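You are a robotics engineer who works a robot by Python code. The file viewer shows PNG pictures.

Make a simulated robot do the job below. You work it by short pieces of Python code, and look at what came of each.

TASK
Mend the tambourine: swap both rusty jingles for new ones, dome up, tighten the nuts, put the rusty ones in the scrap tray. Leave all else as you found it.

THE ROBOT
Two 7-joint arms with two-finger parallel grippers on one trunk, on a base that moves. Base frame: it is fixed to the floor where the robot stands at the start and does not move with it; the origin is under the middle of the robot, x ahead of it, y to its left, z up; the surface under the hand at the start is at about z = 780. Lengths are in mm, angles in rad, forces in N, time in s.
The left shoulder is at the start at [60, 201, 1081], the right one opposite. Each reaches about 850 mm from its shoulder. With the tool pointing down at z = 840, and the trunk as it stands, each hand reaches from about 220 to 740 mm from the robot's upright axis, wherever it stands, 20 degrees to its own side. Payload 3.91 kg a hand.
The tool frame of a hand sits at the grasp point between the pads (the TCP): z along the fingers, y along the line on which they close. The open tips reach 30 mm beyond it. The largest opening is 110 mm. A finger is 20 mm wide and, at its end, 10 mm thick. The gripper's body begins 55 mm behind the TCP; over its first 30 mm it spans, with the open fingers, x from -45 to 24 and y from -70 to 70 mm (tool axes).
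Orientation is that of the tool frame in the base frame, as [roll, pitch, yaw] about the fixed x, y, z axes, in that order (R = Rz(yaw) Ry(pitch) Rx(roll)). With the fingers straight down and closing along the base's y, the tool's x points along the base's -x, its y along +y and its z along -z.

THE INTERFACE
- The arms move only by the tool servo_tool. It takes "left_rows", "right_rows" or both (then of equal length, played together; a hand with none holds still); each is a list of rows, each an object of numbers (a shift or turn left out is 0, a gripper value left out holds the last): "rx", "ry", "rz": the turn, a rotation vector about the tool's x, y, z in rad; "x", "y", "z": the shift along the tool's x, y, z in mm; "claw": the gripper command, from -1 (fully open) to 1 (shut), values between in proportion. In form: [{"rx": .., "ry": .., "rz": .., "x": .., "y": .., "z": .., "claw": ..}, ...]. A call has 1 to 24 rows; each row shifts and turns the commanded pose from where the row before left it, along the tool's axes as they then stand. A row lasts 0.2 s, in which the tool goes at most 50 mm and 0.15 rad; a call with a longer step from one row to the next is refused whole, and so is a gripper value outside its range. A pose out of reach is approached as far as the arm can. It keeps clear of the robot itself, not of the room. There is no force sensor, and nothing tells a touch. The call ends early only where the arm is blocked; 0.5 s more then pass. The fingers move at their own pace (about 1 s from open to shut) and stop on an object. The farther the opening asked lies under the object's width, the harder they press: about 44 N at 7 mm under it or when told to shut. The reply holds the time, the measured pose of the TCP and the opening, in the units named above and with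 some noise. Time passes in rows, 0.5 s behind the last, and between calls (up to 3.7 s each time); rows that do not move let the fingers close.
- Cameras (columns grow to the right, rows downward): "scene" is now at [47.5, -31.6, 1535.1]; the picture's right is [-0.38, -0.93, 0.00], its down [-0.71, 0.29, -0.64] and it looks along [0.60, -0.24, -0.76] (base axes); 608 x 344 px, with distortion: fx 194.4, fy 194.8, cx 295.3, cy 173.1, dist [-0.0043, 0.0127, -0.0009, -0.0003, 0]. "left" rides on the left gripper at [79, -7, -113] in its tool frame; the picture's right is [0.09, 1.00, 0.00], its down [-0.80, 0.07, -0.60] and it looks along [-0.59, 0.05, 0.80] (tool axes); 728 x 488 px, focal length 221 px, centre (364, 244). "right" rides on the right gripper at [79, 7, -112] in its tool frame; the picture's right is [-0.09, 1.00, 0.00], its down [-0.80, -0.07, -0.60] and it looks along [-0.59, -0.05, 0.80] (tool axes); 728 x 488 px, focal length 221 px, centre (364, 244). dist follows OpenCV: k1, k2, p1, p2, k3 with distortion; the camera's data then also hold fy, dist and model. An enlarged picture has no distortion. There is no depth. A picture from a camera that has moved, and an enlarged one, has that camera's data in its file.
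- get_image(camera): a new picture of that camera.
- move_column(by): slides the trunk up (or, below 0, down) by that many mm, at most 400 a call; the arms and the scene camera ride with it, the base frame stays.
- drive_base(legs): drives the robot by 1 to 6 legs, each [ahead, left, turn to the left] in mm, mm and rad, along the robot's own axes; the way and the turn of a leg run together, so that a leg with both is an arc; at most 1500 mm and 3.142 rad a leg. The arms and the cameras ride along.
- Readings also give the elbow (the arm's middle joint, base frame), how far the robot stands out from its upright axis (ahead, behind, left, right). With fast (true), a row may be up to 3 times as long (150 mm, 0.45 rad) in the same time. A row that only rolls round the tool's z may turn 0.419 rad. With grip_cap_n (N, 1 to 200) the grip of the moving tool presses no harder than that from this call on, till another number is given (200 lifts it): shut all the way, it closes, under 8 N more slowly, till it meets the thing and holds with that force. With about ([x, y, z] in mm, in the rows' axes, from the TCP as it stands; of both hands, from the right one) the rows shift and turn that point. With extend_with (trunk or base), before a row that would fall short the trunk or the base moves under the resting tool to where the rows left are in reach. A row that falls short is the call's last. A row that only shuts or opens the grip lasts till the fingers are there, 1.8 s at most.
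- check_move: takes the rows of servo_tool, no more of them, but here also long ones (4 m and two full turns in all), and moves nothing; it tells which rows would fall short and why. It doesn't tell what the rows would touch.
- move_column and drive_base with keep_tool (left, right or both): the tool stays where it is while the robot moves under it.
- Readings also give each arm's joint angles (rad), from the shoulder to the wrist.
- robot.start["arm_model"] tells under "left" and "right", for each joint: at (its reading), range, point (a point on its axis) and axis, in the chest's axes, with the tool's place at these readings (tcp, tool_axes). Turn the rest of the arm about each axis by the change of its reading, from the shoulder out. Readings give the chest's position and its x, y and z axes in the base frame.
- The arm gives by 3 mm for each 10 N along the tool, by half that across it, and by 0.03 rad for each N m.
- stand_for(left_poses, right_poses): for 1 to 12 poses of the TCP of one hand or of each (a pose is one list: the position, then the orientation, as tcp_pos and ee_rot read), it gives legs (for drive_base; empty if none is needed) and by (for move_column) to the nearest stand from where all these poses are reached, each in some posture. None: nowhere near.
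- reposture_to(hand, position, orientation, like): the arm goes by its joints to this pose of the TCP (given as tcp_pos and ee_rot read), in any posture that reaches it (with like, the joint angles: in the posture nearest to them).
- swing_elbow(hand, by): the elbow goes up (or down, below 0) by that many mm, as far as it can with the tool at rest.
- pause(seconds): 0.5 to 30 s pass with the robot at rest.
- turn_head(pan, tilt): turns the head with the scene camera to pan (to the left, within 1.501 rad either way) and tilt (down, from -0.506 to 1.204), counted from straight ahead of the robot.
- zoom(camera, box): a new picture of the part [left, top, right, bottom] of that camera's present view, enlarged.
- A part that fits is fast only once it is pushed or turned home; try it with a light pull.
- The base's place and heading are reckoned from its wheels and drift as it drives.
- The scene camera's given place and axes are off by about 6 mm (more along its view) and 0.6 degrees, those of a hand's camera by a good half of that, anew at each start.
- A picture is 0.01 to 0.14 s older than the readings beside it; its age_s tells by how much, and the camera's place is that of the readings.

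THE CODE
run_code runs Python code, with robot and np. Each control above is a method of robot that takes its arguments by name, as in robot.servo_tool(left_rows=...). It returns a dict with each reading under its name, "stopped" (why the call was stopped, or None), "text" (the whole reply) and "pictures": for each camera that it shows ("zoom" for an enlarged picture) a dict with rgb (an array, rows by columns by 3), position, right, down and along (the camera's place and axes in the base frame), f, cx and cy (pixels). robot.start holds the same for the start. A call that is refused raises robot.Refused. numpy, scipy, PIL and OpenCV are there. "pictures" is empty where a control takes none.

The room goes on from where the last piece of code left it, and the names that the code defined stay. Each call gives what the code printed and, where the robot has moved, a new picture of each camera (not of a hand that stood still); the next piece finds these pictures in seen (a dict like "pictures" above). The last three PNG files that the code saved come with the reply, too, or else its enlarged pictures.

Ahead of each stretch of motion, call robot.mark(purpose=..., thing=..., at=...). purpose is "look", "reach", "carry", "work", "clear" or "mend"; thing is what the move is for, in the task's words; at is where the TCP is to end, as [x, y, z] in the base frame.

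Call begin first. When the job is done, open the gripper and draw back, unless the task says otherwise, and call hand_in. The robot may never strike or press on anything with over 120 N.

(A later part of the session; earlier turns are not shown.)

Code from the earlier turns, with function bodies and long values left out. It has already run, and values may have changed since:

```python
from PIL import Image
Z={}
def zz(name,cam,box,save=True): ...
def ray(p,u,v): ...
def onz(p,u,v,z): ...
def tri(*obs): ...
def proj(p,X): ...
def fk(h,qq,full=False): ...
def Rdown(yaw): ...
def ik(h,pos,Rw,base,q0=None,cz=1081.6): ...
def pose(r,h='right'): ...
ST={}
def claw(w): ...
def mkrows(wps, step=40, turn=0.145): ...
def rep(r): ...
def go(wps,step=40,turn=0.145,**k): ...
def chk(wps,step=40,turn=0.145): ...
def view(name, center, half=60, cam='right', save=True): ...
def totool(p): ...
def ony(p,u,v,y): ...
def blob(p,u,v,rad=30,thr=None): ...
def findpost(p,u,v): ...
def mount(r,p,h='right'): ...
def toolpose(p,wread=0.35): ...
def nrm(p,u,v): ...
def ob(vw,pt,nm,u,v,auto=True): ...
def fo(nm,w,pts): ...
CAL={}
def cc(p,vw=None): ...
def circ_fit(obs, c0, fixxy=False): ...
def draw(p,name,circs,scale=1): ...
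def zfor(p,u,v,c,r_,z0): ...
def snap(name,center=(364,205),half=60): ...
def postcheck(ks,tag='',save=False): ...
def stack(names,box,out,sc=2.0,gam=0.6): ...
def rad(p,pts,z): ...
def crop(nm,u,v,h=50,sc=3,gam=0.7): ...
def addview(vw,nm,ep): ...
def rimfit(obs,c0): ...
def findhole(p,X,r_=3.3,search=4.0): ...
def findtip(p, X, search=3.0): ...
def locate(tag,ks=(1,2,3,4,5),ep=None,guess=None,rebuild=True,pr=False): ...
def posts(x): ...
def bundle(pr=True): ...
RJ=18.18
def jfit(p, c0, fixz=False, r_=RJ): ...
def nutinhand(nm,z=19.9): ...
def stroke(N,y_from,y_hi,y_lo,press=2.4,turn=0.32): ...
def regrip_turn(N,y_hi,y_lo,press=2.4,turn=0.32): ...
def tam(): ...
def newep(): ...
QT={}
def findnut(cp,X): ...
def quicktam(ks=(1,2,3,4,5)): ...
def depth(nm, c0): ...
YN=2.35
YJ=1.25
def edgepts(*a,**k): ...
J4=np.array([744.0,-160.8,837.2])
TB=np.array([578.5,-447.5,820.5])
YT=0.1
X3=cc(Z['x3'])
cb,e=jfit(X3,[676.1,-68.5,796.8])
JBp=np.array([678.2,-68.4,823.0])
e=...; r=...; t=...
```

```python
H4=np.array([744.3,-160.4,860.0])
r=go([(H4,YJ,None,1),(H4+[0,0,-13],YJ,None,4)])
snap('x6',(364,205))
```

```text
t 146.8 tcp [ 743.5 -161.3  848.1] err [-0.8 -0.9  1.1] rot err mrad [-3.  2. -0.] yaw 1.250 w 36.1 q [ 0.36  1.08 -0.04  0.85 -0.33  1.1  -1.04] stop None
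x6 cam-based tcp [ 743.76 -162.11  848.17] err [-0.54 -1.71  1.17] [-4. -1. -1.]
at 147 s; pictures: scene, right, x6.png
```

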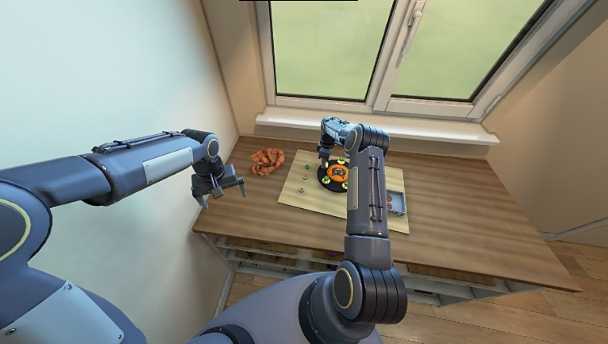

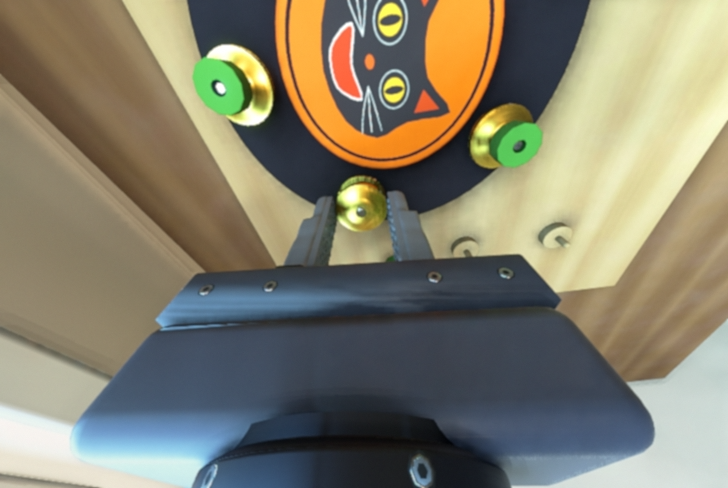

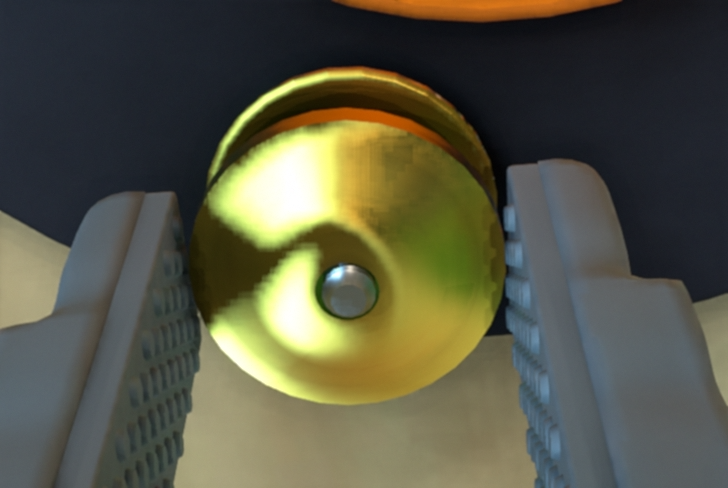

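```python
J4=np.array([744.3,-160.4,836.6])
r=go([(J4,YJ,None,3)])
robot.mark(purpose='clear',thing='second new jingle',at=list(J4+[0,0,27]))
r=go([(J4,YJ,claw(46),1),(J4+[0,0,27],YJ,None,2)])
snap('y1',(364,205))
NG=np.array([744.3,-75.8,819.8])
robot.mark(purpose='reach',thing='nut of the far jingle',at=list(NG))
r=go([(NG+[0,-30,44],YN-0.4,claw(38)),(NG+[0,0,20],YN,None,3),(NG,YN,None,2)])
snap('y2',(364,215))
U=cc(Z['y2']);t,Rr=U['tool'];c,r_,e=findhole(U,np.array([743.1,-77,800.7]));print('nut',c,r_,e,'in tool',Rr.T@(c-t))
```

```text
t 147.9 tcp [ 744.6 -159.3  836.8] err [0.3 1.1 0.2] rot err mrad [-3.  2. -0.] yaw 1.250 w 36.1 q [ 0.37  1.1  -0.04  0.85 -0.33  1.09 -1.04] stop None
t 149.2 tcp [ 743.3 -161.3  864.1] err [-1.  -0.9  0.5] rot err mrad [-3.  2. -0.] yaw 1.250 w 45.9 q [ 0.35  1.05 -0.04  0.86 -0.33  1.12 -1.04] stop None
y1 cam-based tcp [ 742.73 -161.72  864.58] err [-1.57 -1.32  0.98] [-4.  0.  2.]
t 152.2 tcp [742.8 -76.5 821.2] err [-1.5 -0.7  1.4] rot err mrad [-5. -4.  3.] yaw 2.350 w 43.2 q [ 0.3   1.22  0.13  0.76 -0.52  1.12 -1.95] stop None
y2 cam-based tcp [743.94 -75.27 820.89] err [-0.36  0.53  1.09] [-2. -4.  2.]
nut [743.28 -76.22 800.7 ] 3.3425028833413637 0.01603340666493236 in tool [ 0.09  0.56 20.3 ]
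at 152 s; pictures: scene, right, y1.png, y2.png
```

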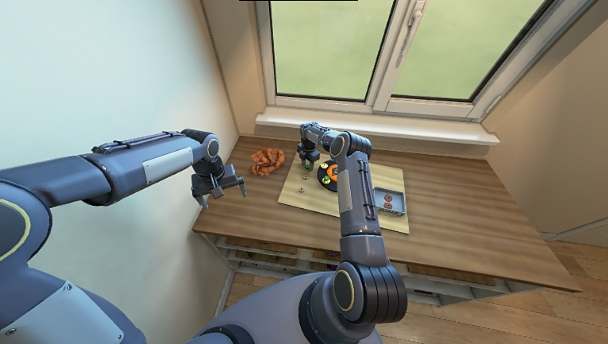

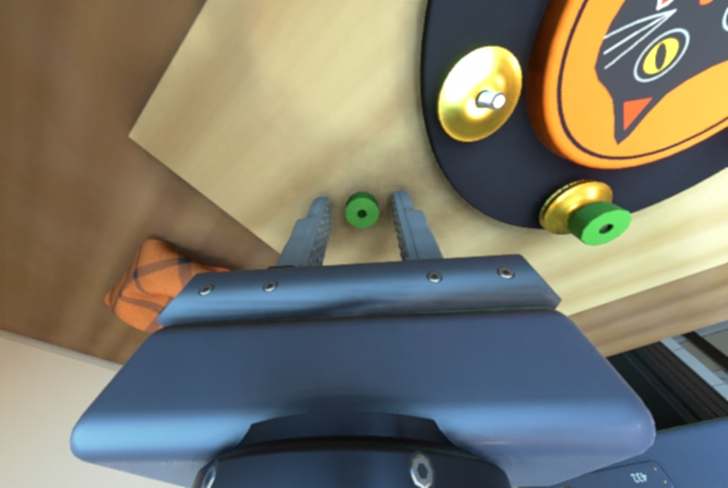

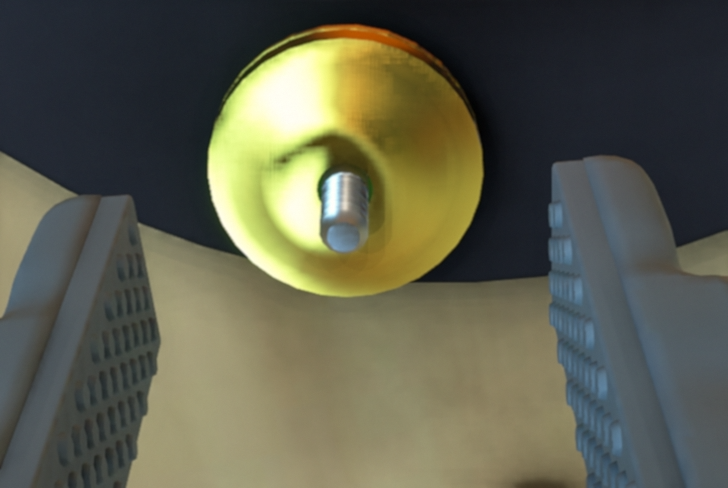

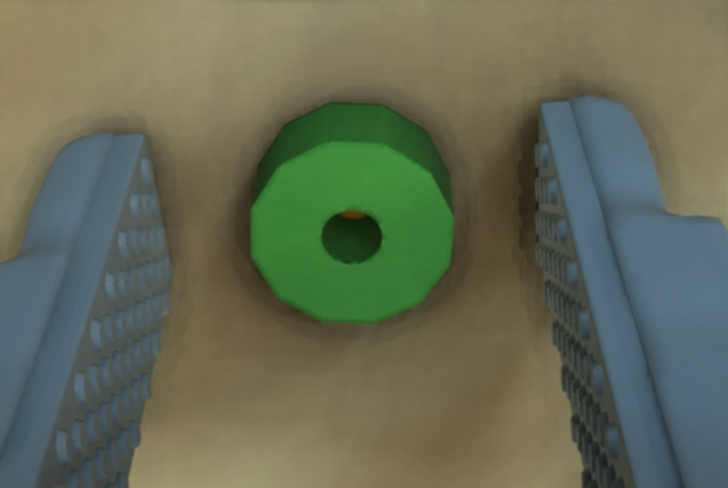

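```python
r=go([(NG,YN,1.0,1),(NG,YN,1.0,1)],grip_cap_n=40)
snap('y3',(364,215))
robot.mark(purpose='carry',thing='nut of the far jingle',at=[743.3,-161.3,853])
YH=3.28;H4=np.array([744.3,-160.4,865.8])
r=go([(NG+[0,0,26],YN+0.1,None,1),(NG+[0,-22,52],YN+0.35,None),(H4+[0,5,7],YH,None),(H4,YH,None,1)])
snap('y4',(364,215))
t,Rr=locate('y4f',ks=(2,3,5),ep=newep())
inh,r_,e=nutinhand('y4',20.3);cb=t+Rr@(inh+[0,0,14]);print(inh,r_,e,'nut foot',cb,'post',CAL['P'][4],'off',(cb-CAL['P'][4]))
```

```text
t 152.9 tcp [742.8 -75.9 821. ] err [-1.5 -0.1  1.2] rot err mrad [-3. -2.  3.] yaw 2.350 w 20.1 q [ 0.3   1.21  0.13  0.76 -0.52  1.13 -1.95] stop None
y3 cam-based tcp [743.67 -75.42 821.49] err [-0.63  0.38  1.69] [-2. -2.  2.]
t 154.9 tcp [ 743.7 -161.9  866. ] err [-0.6 -1.5  0.2] rot err mrad [2. 2. 3.] yaw 3.280 w 20.1 q [ 0.48  1.06  0.28  0.85 -0.62  1.18 -2.96] stop None
y4 cam-based tcp [ 745.46 -161.18  866.87] err [ 1.16 -0.78  1.07] [2. 1. 2.]
 post 3 [ 1.15 -0.39] (np.float64(3.33), np.float64(0.014)) 
 tool [ 744.84 -161.43  866.56] tips [ 744.8  -161.36  836.56] minus cmd [ 0.54 -1.03  0.76] cost 37.1
[ 0.36 -0.02 20.3 ] 3.3297231016401976 0.02390031425082384 nut foot [ 745.14 -161.29  832.26] post [ 744.09 -161.05  828.53] off [ 1.05 -0.24  3.73]
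at 155 s; pictures: scene, right, y3.png, y4.png
```

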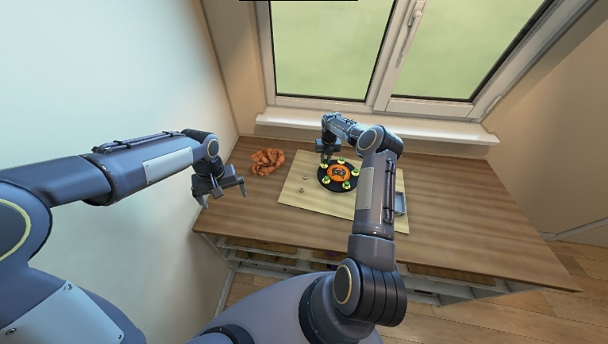

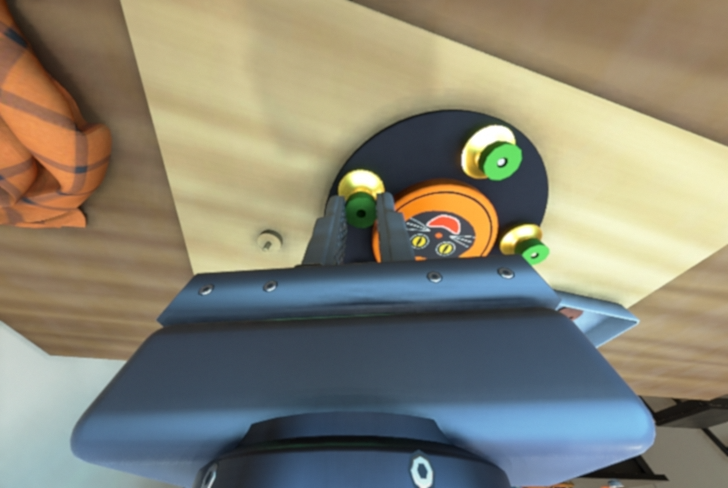

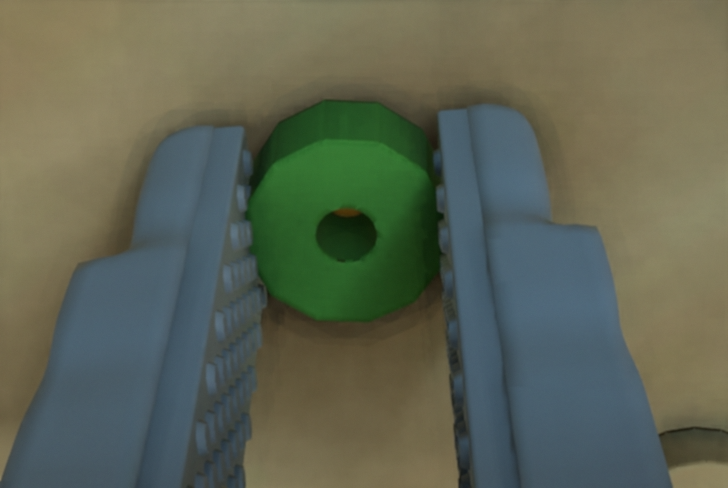

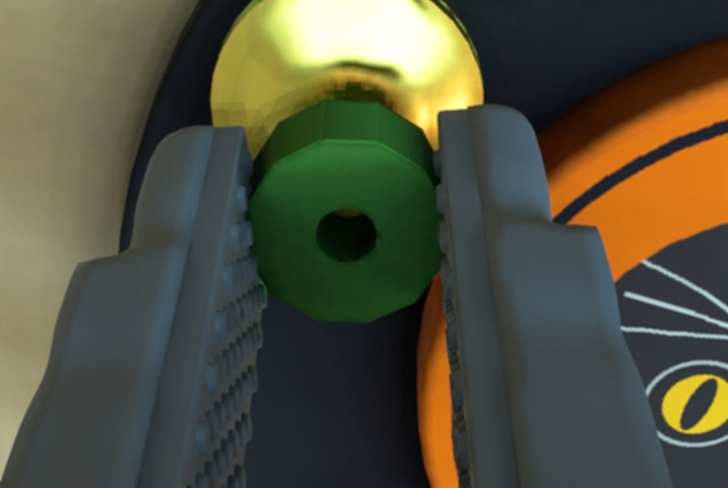

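```python
N4=np.array([743.7,-160.2,863.8])
r=go([(N4,YH,None,1),(N4+[0,0,-5.5],YH,None,3)])
snap('y5',(364,215))
t,Rr=locate('y5f',ks=(2,3,5))
inh,r_,e=nutinhand('y5',20.3);cb=t+Rr@(inh+[0,0,14]);print(inh,r_,e,'nut foot',cb,'post',CAL['P'][4],'off',(cb-CAL['P'][4]))
```

```text
t 156.1 tcp [ 742.6 -160.3  859.1] err [-1.1 -0.1  0.8] rot err mrad [ 2.  4. -1.] yaw 3.280 w 20.1 q [ 0.48  1.07  0.28  0.86 -0.63  1.17 -2.96] stop None
y5 cam-based tcp [ 743.35 -160.28  859.01] err [-0.35 -0.08  0.71] [ 1.  3. -2.]
 post 3 [-0.93  0.54] (np.float64(3.33), np.float64(0.013)) 
 tool [ 743.52 -160.53  859.08] tips [ 743.43 -160.49  829.08] minus cmd [-0.18 -0.33  0.78] cost 38.5
[ 0.35 -0.02 20.3 ] 3.3460120438029293 0.03363816434758293 nut foot [ 743.76 -160.42  824.78] post [ 743.56 -160.8   828.53] off [ 0.2   0.39 -3.75]
at 156 s; pictures: scene, right, y5.png
```

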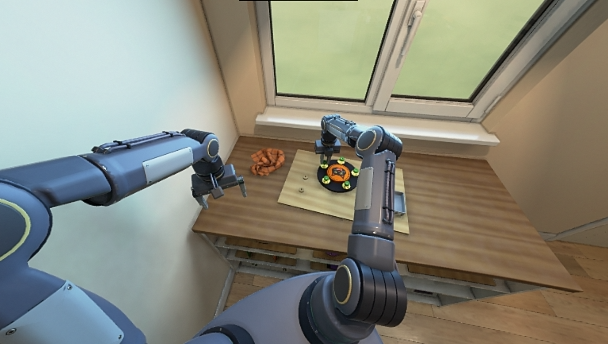

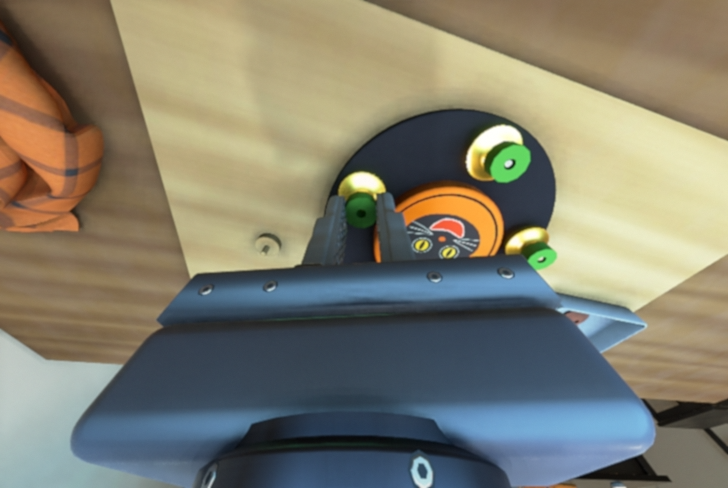

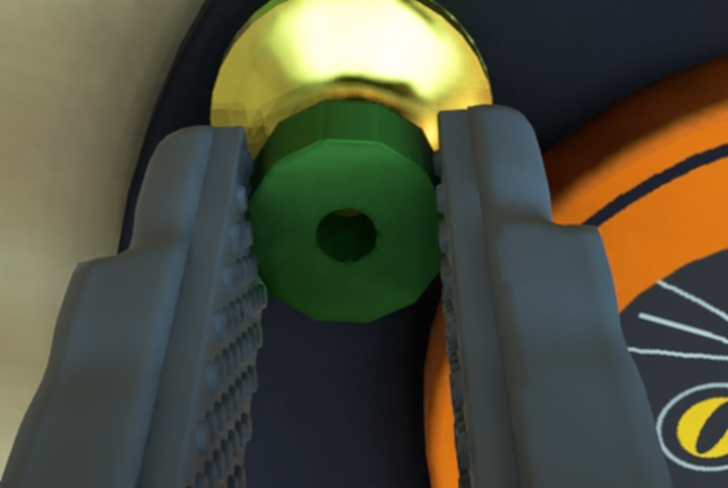

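```python
N4=np.array([744.0,-160.1,850.6])
r=go([(N4,YH,None,3)])
snap('y6',(364,215))
robot.mark(purpose='work',thing='nut of the far jingle',at=[743.5,-161,850])
r=go([(N4,YH-2*np.pi,None,20)],turn=0.419)
snap('y7',(364,215))
stack(['u6','y6','u7','y7'],(305,180,385,280),'cmp',4.0)
```

```text
t 157.0 tcp [ 742.9 -160.1  853.4] err [-1.1  0.   2.8] rot err mrad [ 3. -1. -1.] yaw 3.280 w 20.1 q [ 0.49  1.08  0.28  0.86 -0.63  1.16 -2.96] stop None
y6 cam-based tcp [ 744.07 -159.97  853.18] err [0.07 0.13 2.58] [ 2. -3. -1.]
t 161.5 tcp [ 742.8 -161.   853. ] err [-1.2 -0.9  2.4] rot err mrad [-1.  1. -8.] yaw -3.003 w 20.1 q [ 0.08  1.19 -0.81  0.85  0.46  1.13  2.88] stop None
y7 cam-based tcp [ 742.42 -160.57  851.89] err [-1.58 -0.47  1.29] [ 0.  4. -8.]
at 161 s; pictures: scene, right, y6.png, y7.png, cmp.png
```

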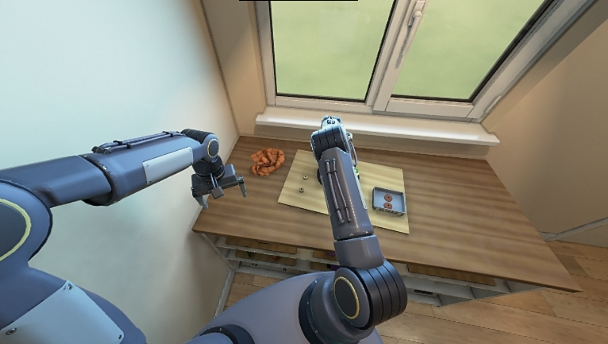

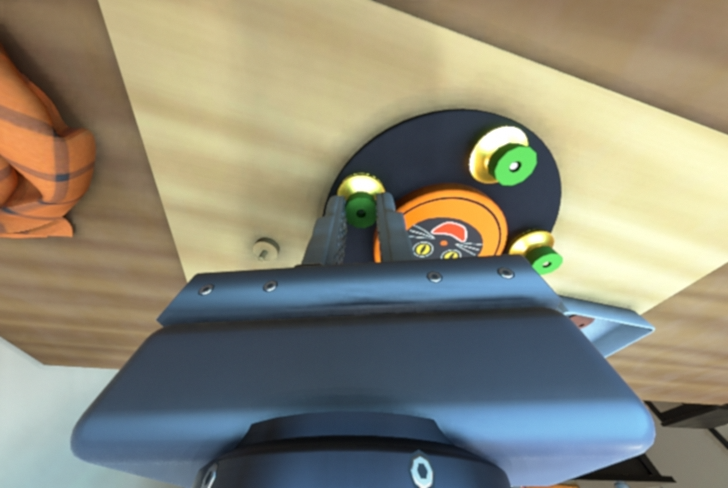

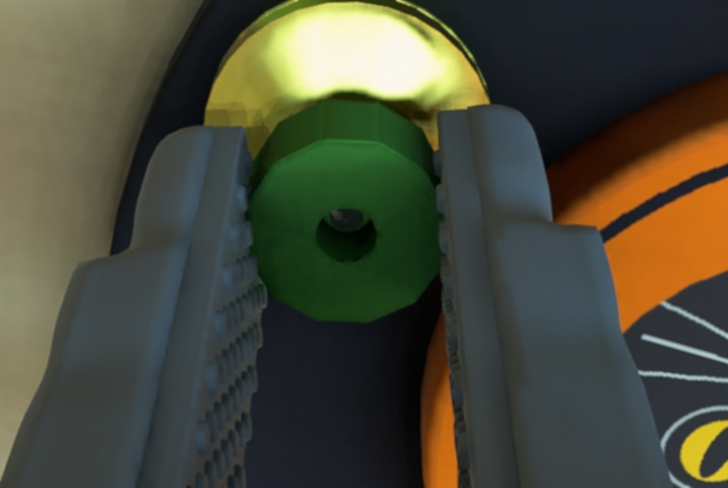

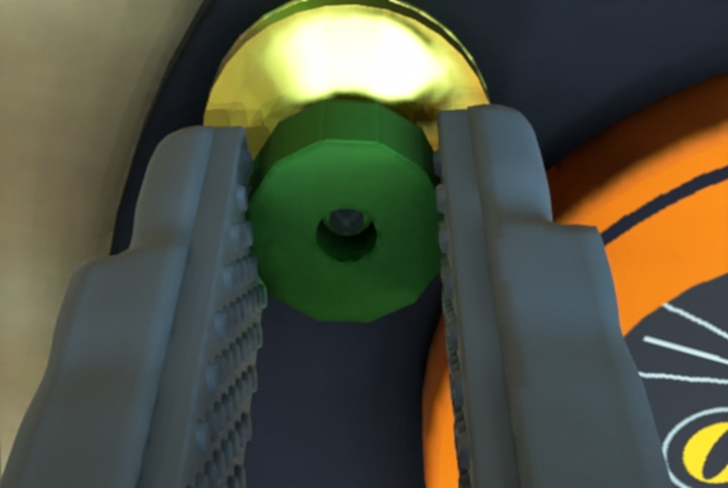

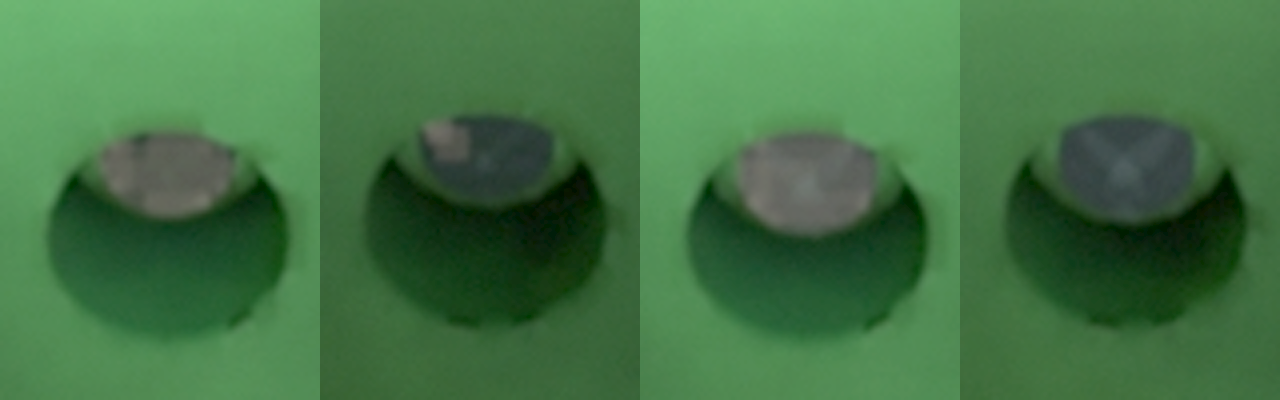

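```python
r=regrip_turn(N4,YH,YH-2*np.pi)
snap('y8',(364,215))
r=regrip_turn(N4-[0,0,0.6],YH,YH-np.radians(350),press=3.0)
BARE=set();QT['P']=None
th0,c0,n=quicktam();print('tambourine',th0,c0,n)
snap('y9',(364,215))
print([(n,depth(n,z)) for n,z in [('v2',20),('y8',19),('y9',19)]])
stack(['v2','y7','y8','y9'],(305,180,385,280),'cmp',4.0)
```

```text
t 166.4 tcp [ 743.7 -161.4  851.6] err [-0.3 -1.3  1. ] rot err mrad [-1.  3.  4.] yaw 3.280 w 20.4 q [ 0.49  1.09  0.29  0.85 -0.64  1.17 -2.96] stop None
t 171.2 tcp [ 742.4 -160.4  850.4] err [-1.6 -0.3  2.2] rot err mrad [ 1.  0. -3.] yaw -3.003 w 20.0 q [ 0.09  1.19 -0.8   0.86  0.46  1.12  2.88] stop None
y8 cam-based tcp [ 742.24 -159.86  849.61] err [-1.76  0.24  1.41] [ 0.  0. -1.]
t 176.3 tcp [ 742.2 -161.   851.2] err [-1.8 -0.9  1.2] rot err mrad [-0. -2. -1.] yaw 3.280 w 20.2 q [ 0.49  1.09  0.29  0.86 -0.65  1.16 -2.95] stop None
t 180.9 tcp [ 742.8 -159.3  850.9] err [-1.2  0.8  3.9] rot err mrad [ 2. -5.  6.] yaw -2.829 w 20.1 q [ 0.09  1.17 -0.77  0.86  0.42  1.1   2.71] stop None
tambourine -3.1118108795284996 [ 698.55 -228.42] 2
y9 cam-based tcp [ 743.8  -159.03  849.75] err [-0.2   1.07  2.75] [ 0. -5.  9.]
[('v2', np.float64(2.21)), ('y8', np.float64(2.9)), ('y9', np.float64(2.29))]
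at 181 s; pictures: scene, right, y8.png, y9.png, cmp.png
```

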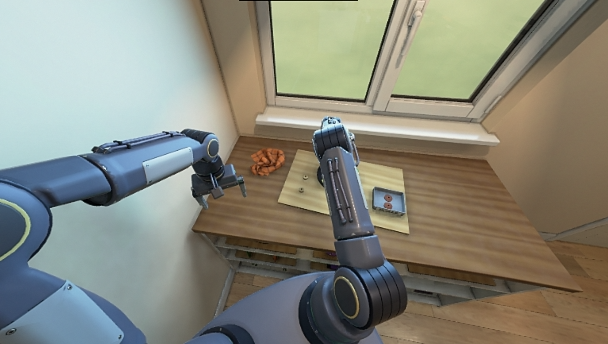

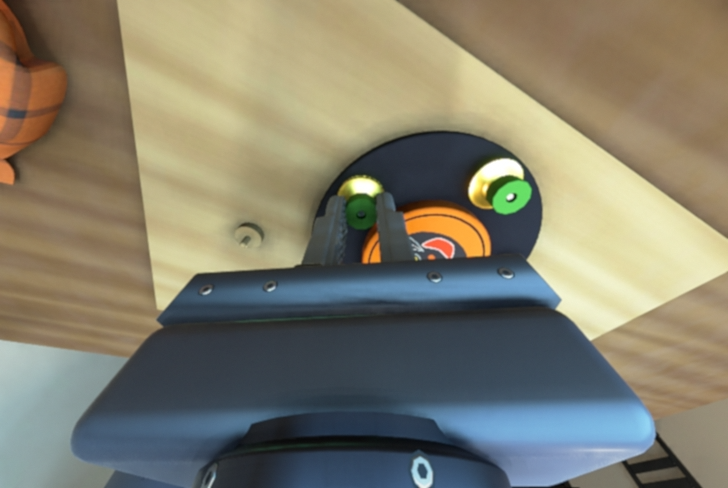

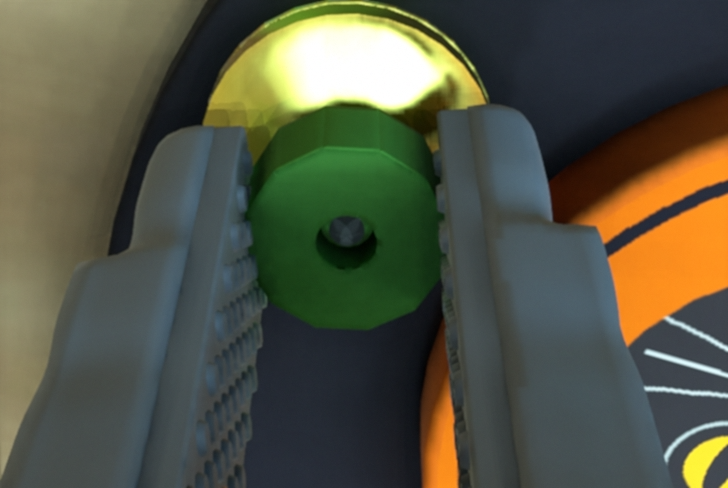

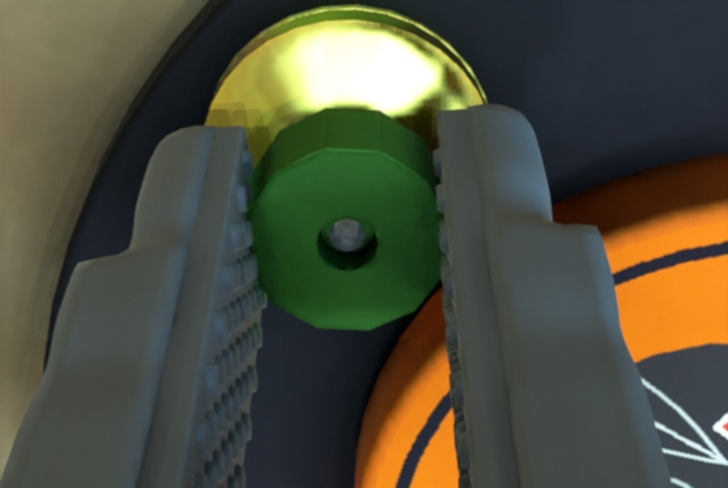

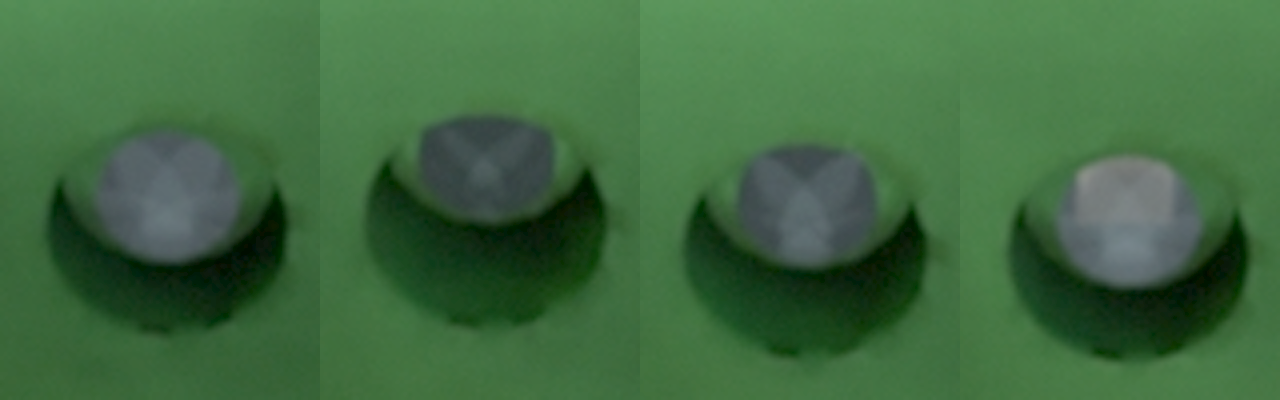

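```python
Nt=ST['p'].copy()
for d in [14,5]:
    r=go([(Nt,ST['yaw']-np.radians(d),None)],turn=0.13)
    th,c,n=quicktam();print('   turned in all',round(np.degrees(YH-ST['yaw'])),'tambourine',round(th,2),c,n)
    if not th>th0-1.5: break
snap('y10',(364,215))
print([(n,depth(n,z)) for n,z in [('v2',20),('y10',19)]])
stack(['v2','y8','y9','y10'],(305,180,385,280),'cmp',4.0)
```

```text
t 181.8 tcp [ 743.3 -159.   850.8] err [-0.7  1.1  3.8] rot err mrad [ 2.  1. 10.] yaw -3.073 w 20.1 q [ 0.09  1.19 -0.81  0.85  0.46  1.12  2.93] stop None
   turned in all 364 tambourine -5.12 [ 696.34 -227.05] 2
y10 cam-based tcp [ 743.83 -159.92  849.36] err [-0.17  0.18  2.36] [ 2. -1. 12.]
[('v2', np.float64(2.21)), ('y10', np.float64(2.25))]
at 182 s; pictures: scene, right, y10.png, cmp.png
```

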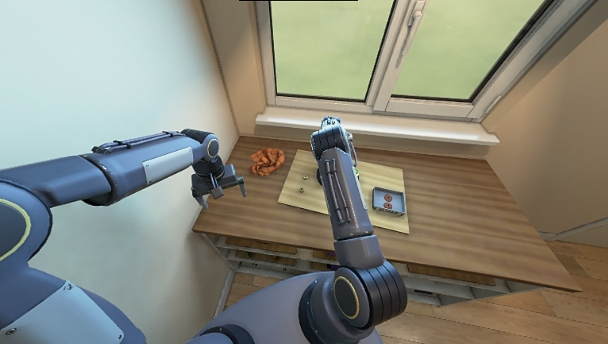

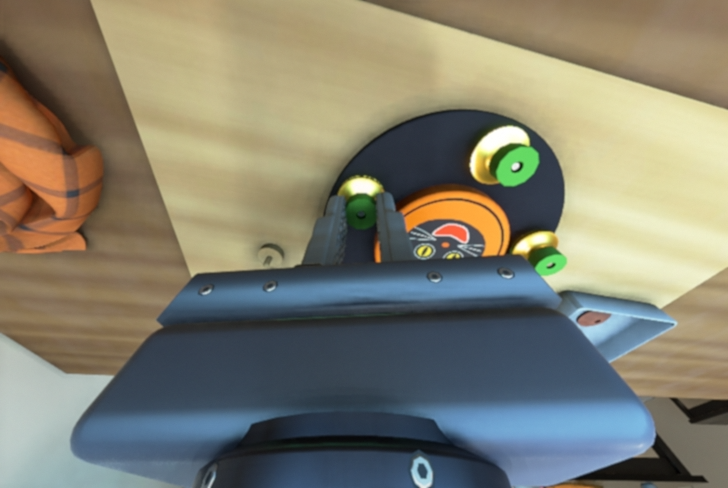

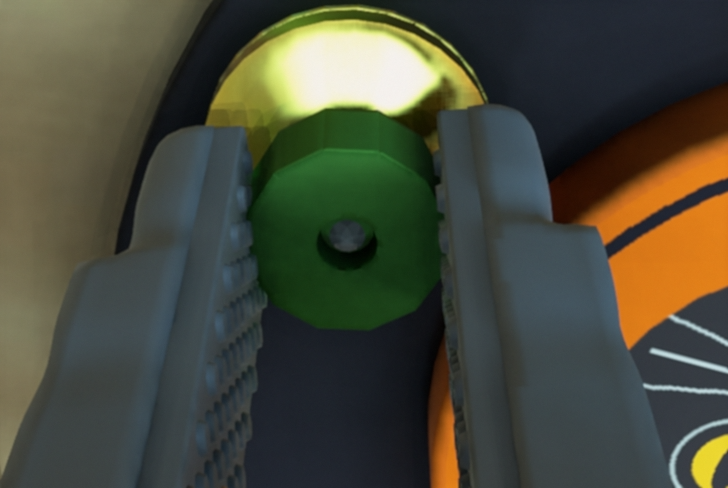

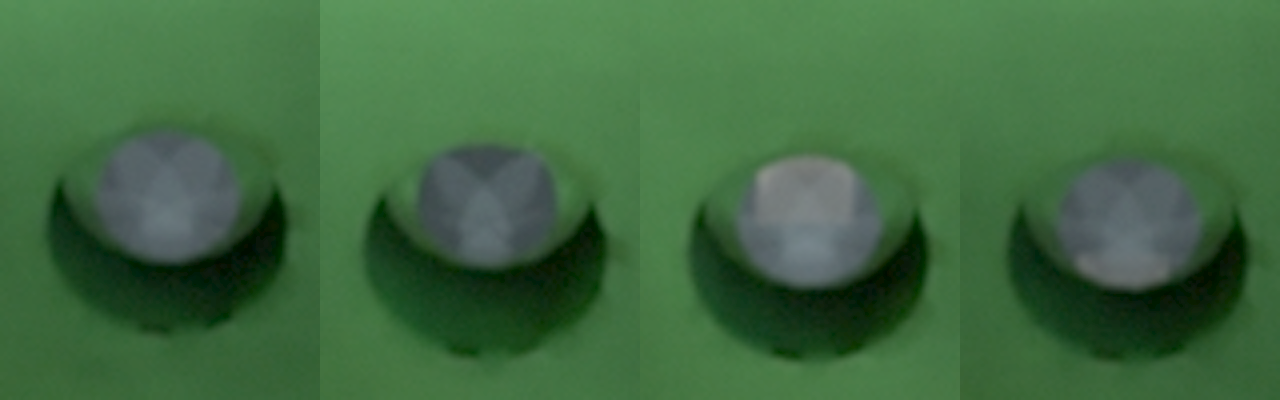

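```python
y=ST['yaw']
robot.mark(purpose='clear',thing='tambourine',at=[480,-330,960])
r=go([(Nt,y,claw(40),1),(Nt+[0,0,28],y,None,2),((700,-205,925),y+0.3,-1.0)])
F=dict(robot.get_image(camera='right')['pictures']['right']);F['tcp']=pose(r);c=cc(F)
print(quicktam())
for k,nm in [(1,'f1'),(4,'f4')]:
    uv=proj(c,QT['P'][k]-[0,0,10]);print(k,uv);view(nm,tuple(uv),50)
r=go([((480,-330,960),y+1.5,-1.0)])
zz('fin','scene',[270,140,420,230])
```

```text
t 183.7 tcp [ 698.5 -205.6  925.6] err [-1.5 -0.6  0.6] rot err mrad [ 1. -4.  5.] yaw -2.773 w 110.0 q [ 0.01  0.92 -0.81  1.15  0.35  1.09  2.56] stop None
(np.float64(-5.273166227467057), array([ 696.82, -227.21]), 4)
1 [382.53 245.08]
4 [326.37 104.34]
t 186.0 tcp [ 479.3 -328.5  960.4] err [-0.7  1.5  0.4] rot err mrad [ 4. -4. -2.] yaw -1.573 w 110.0 q [ 0.07  0.22 -0.76  1.97 -0.13  0.76  1.31] stop None
fin (346, 608, 3) {'position': array([  65.6,  -52.4, 1537. ]), 'right': array([ 0.06, -1.  , -0.  ]), 'down': array([-0.76, -0.05, -0.64]), 'along': array([ 0.64,  0.04, -0.76]), 'f': 747.6, 'cx': 112.6, 'cy': 126.8, 'age_s': 0.035}
at 186 s; pictures: scene, right, f1.png, f4.png, fin.png
```

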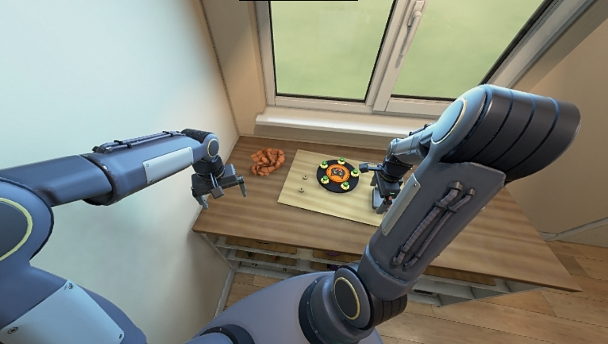

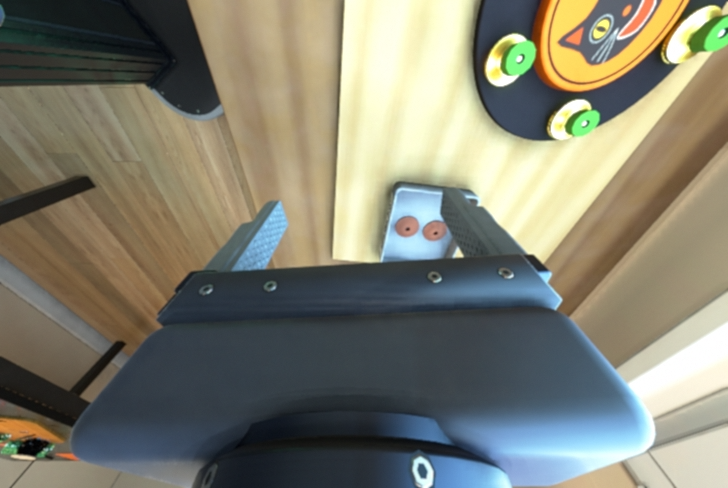

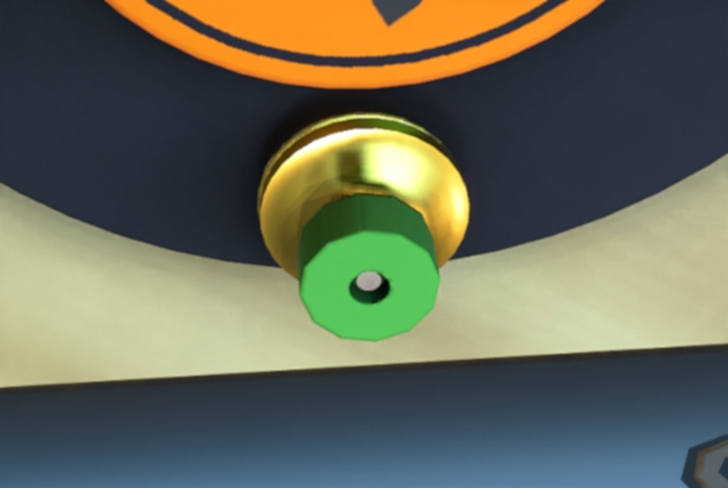

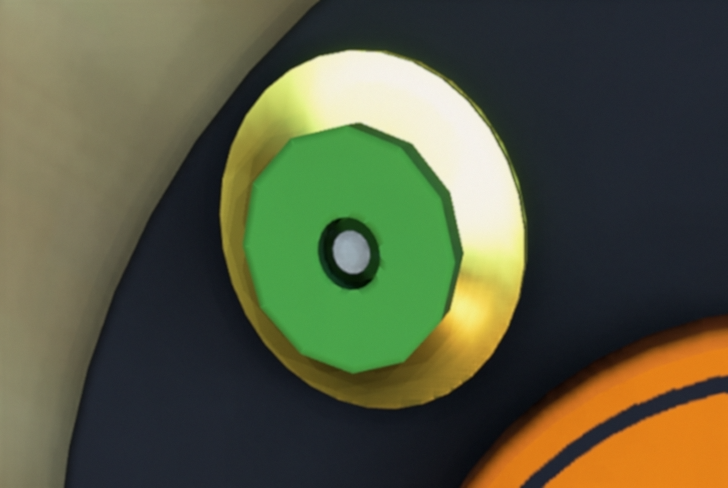

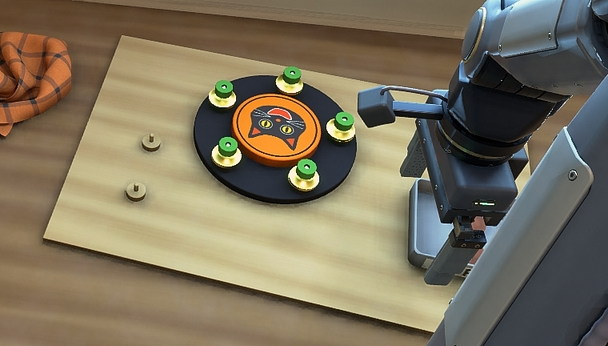

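```python
zz('j2','left',[0,140,140,250],save=False)
Image.fromarray(np.hstack([Z['j']['rgb'],Z['j2']['rgb']])).save('before_after.png')
view('f5',(545,85),85)
view('f6',(425,222),60)
```

```text
j2 (488, 728, 3) {'position': array([ 322.6,  147. , 1146.9]), 'right': array([-0.51,  0.86,  0.  ]), 'down': array([0.69, 0.41, 0.59]), 'along': array([ 0.51,  0.3 , -0.81]), 'f': 981.7, 'cx': 1614.8, 'cy': 461.4, 'age_s': 0.045}
at 186 s; pictures: before_after.png, f5.png, f6.png
```

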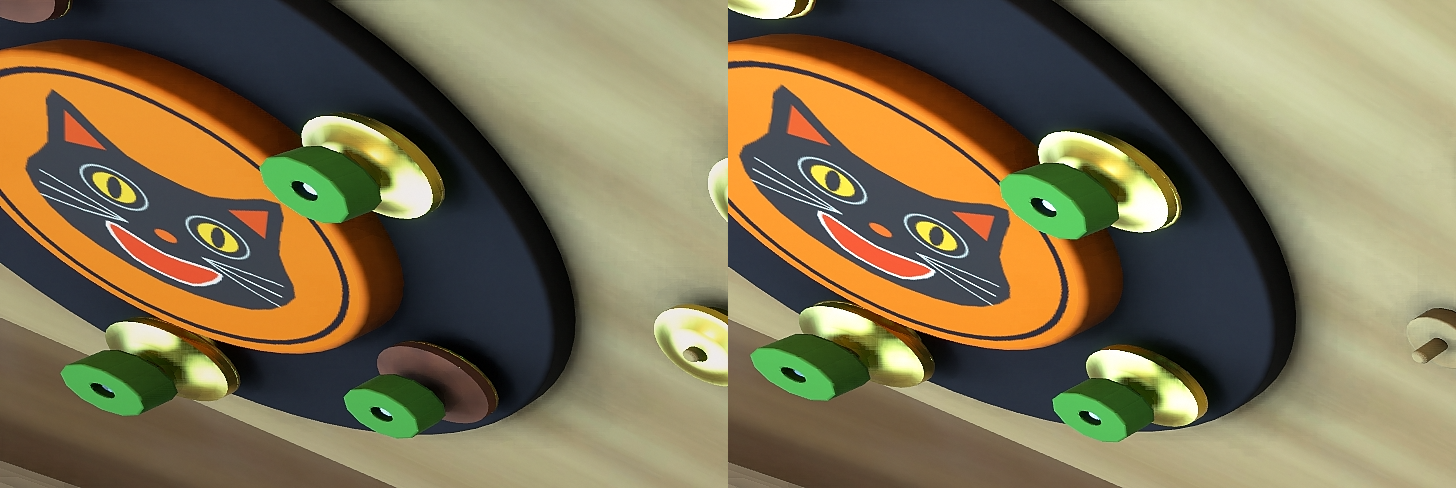

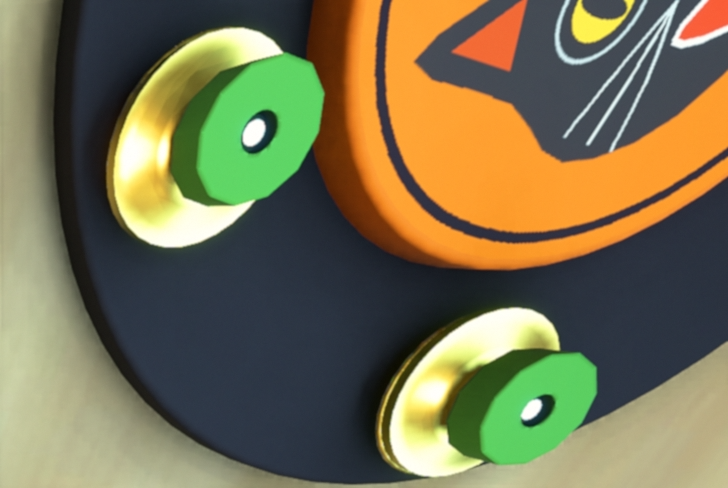

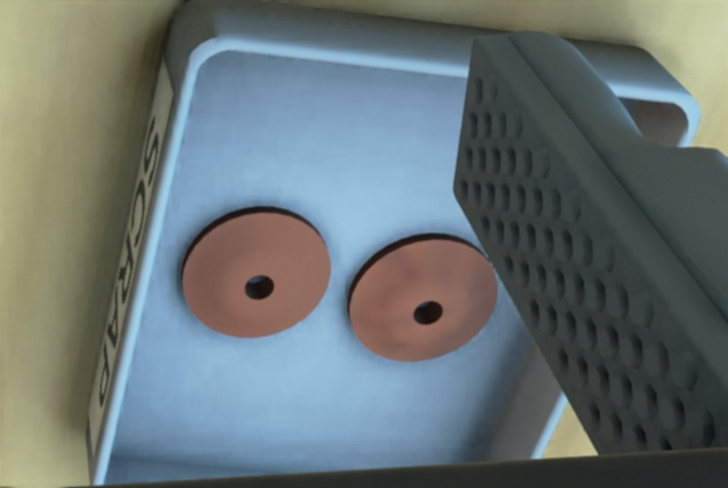

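Request:
hand_in()

```text
Handed in.
```

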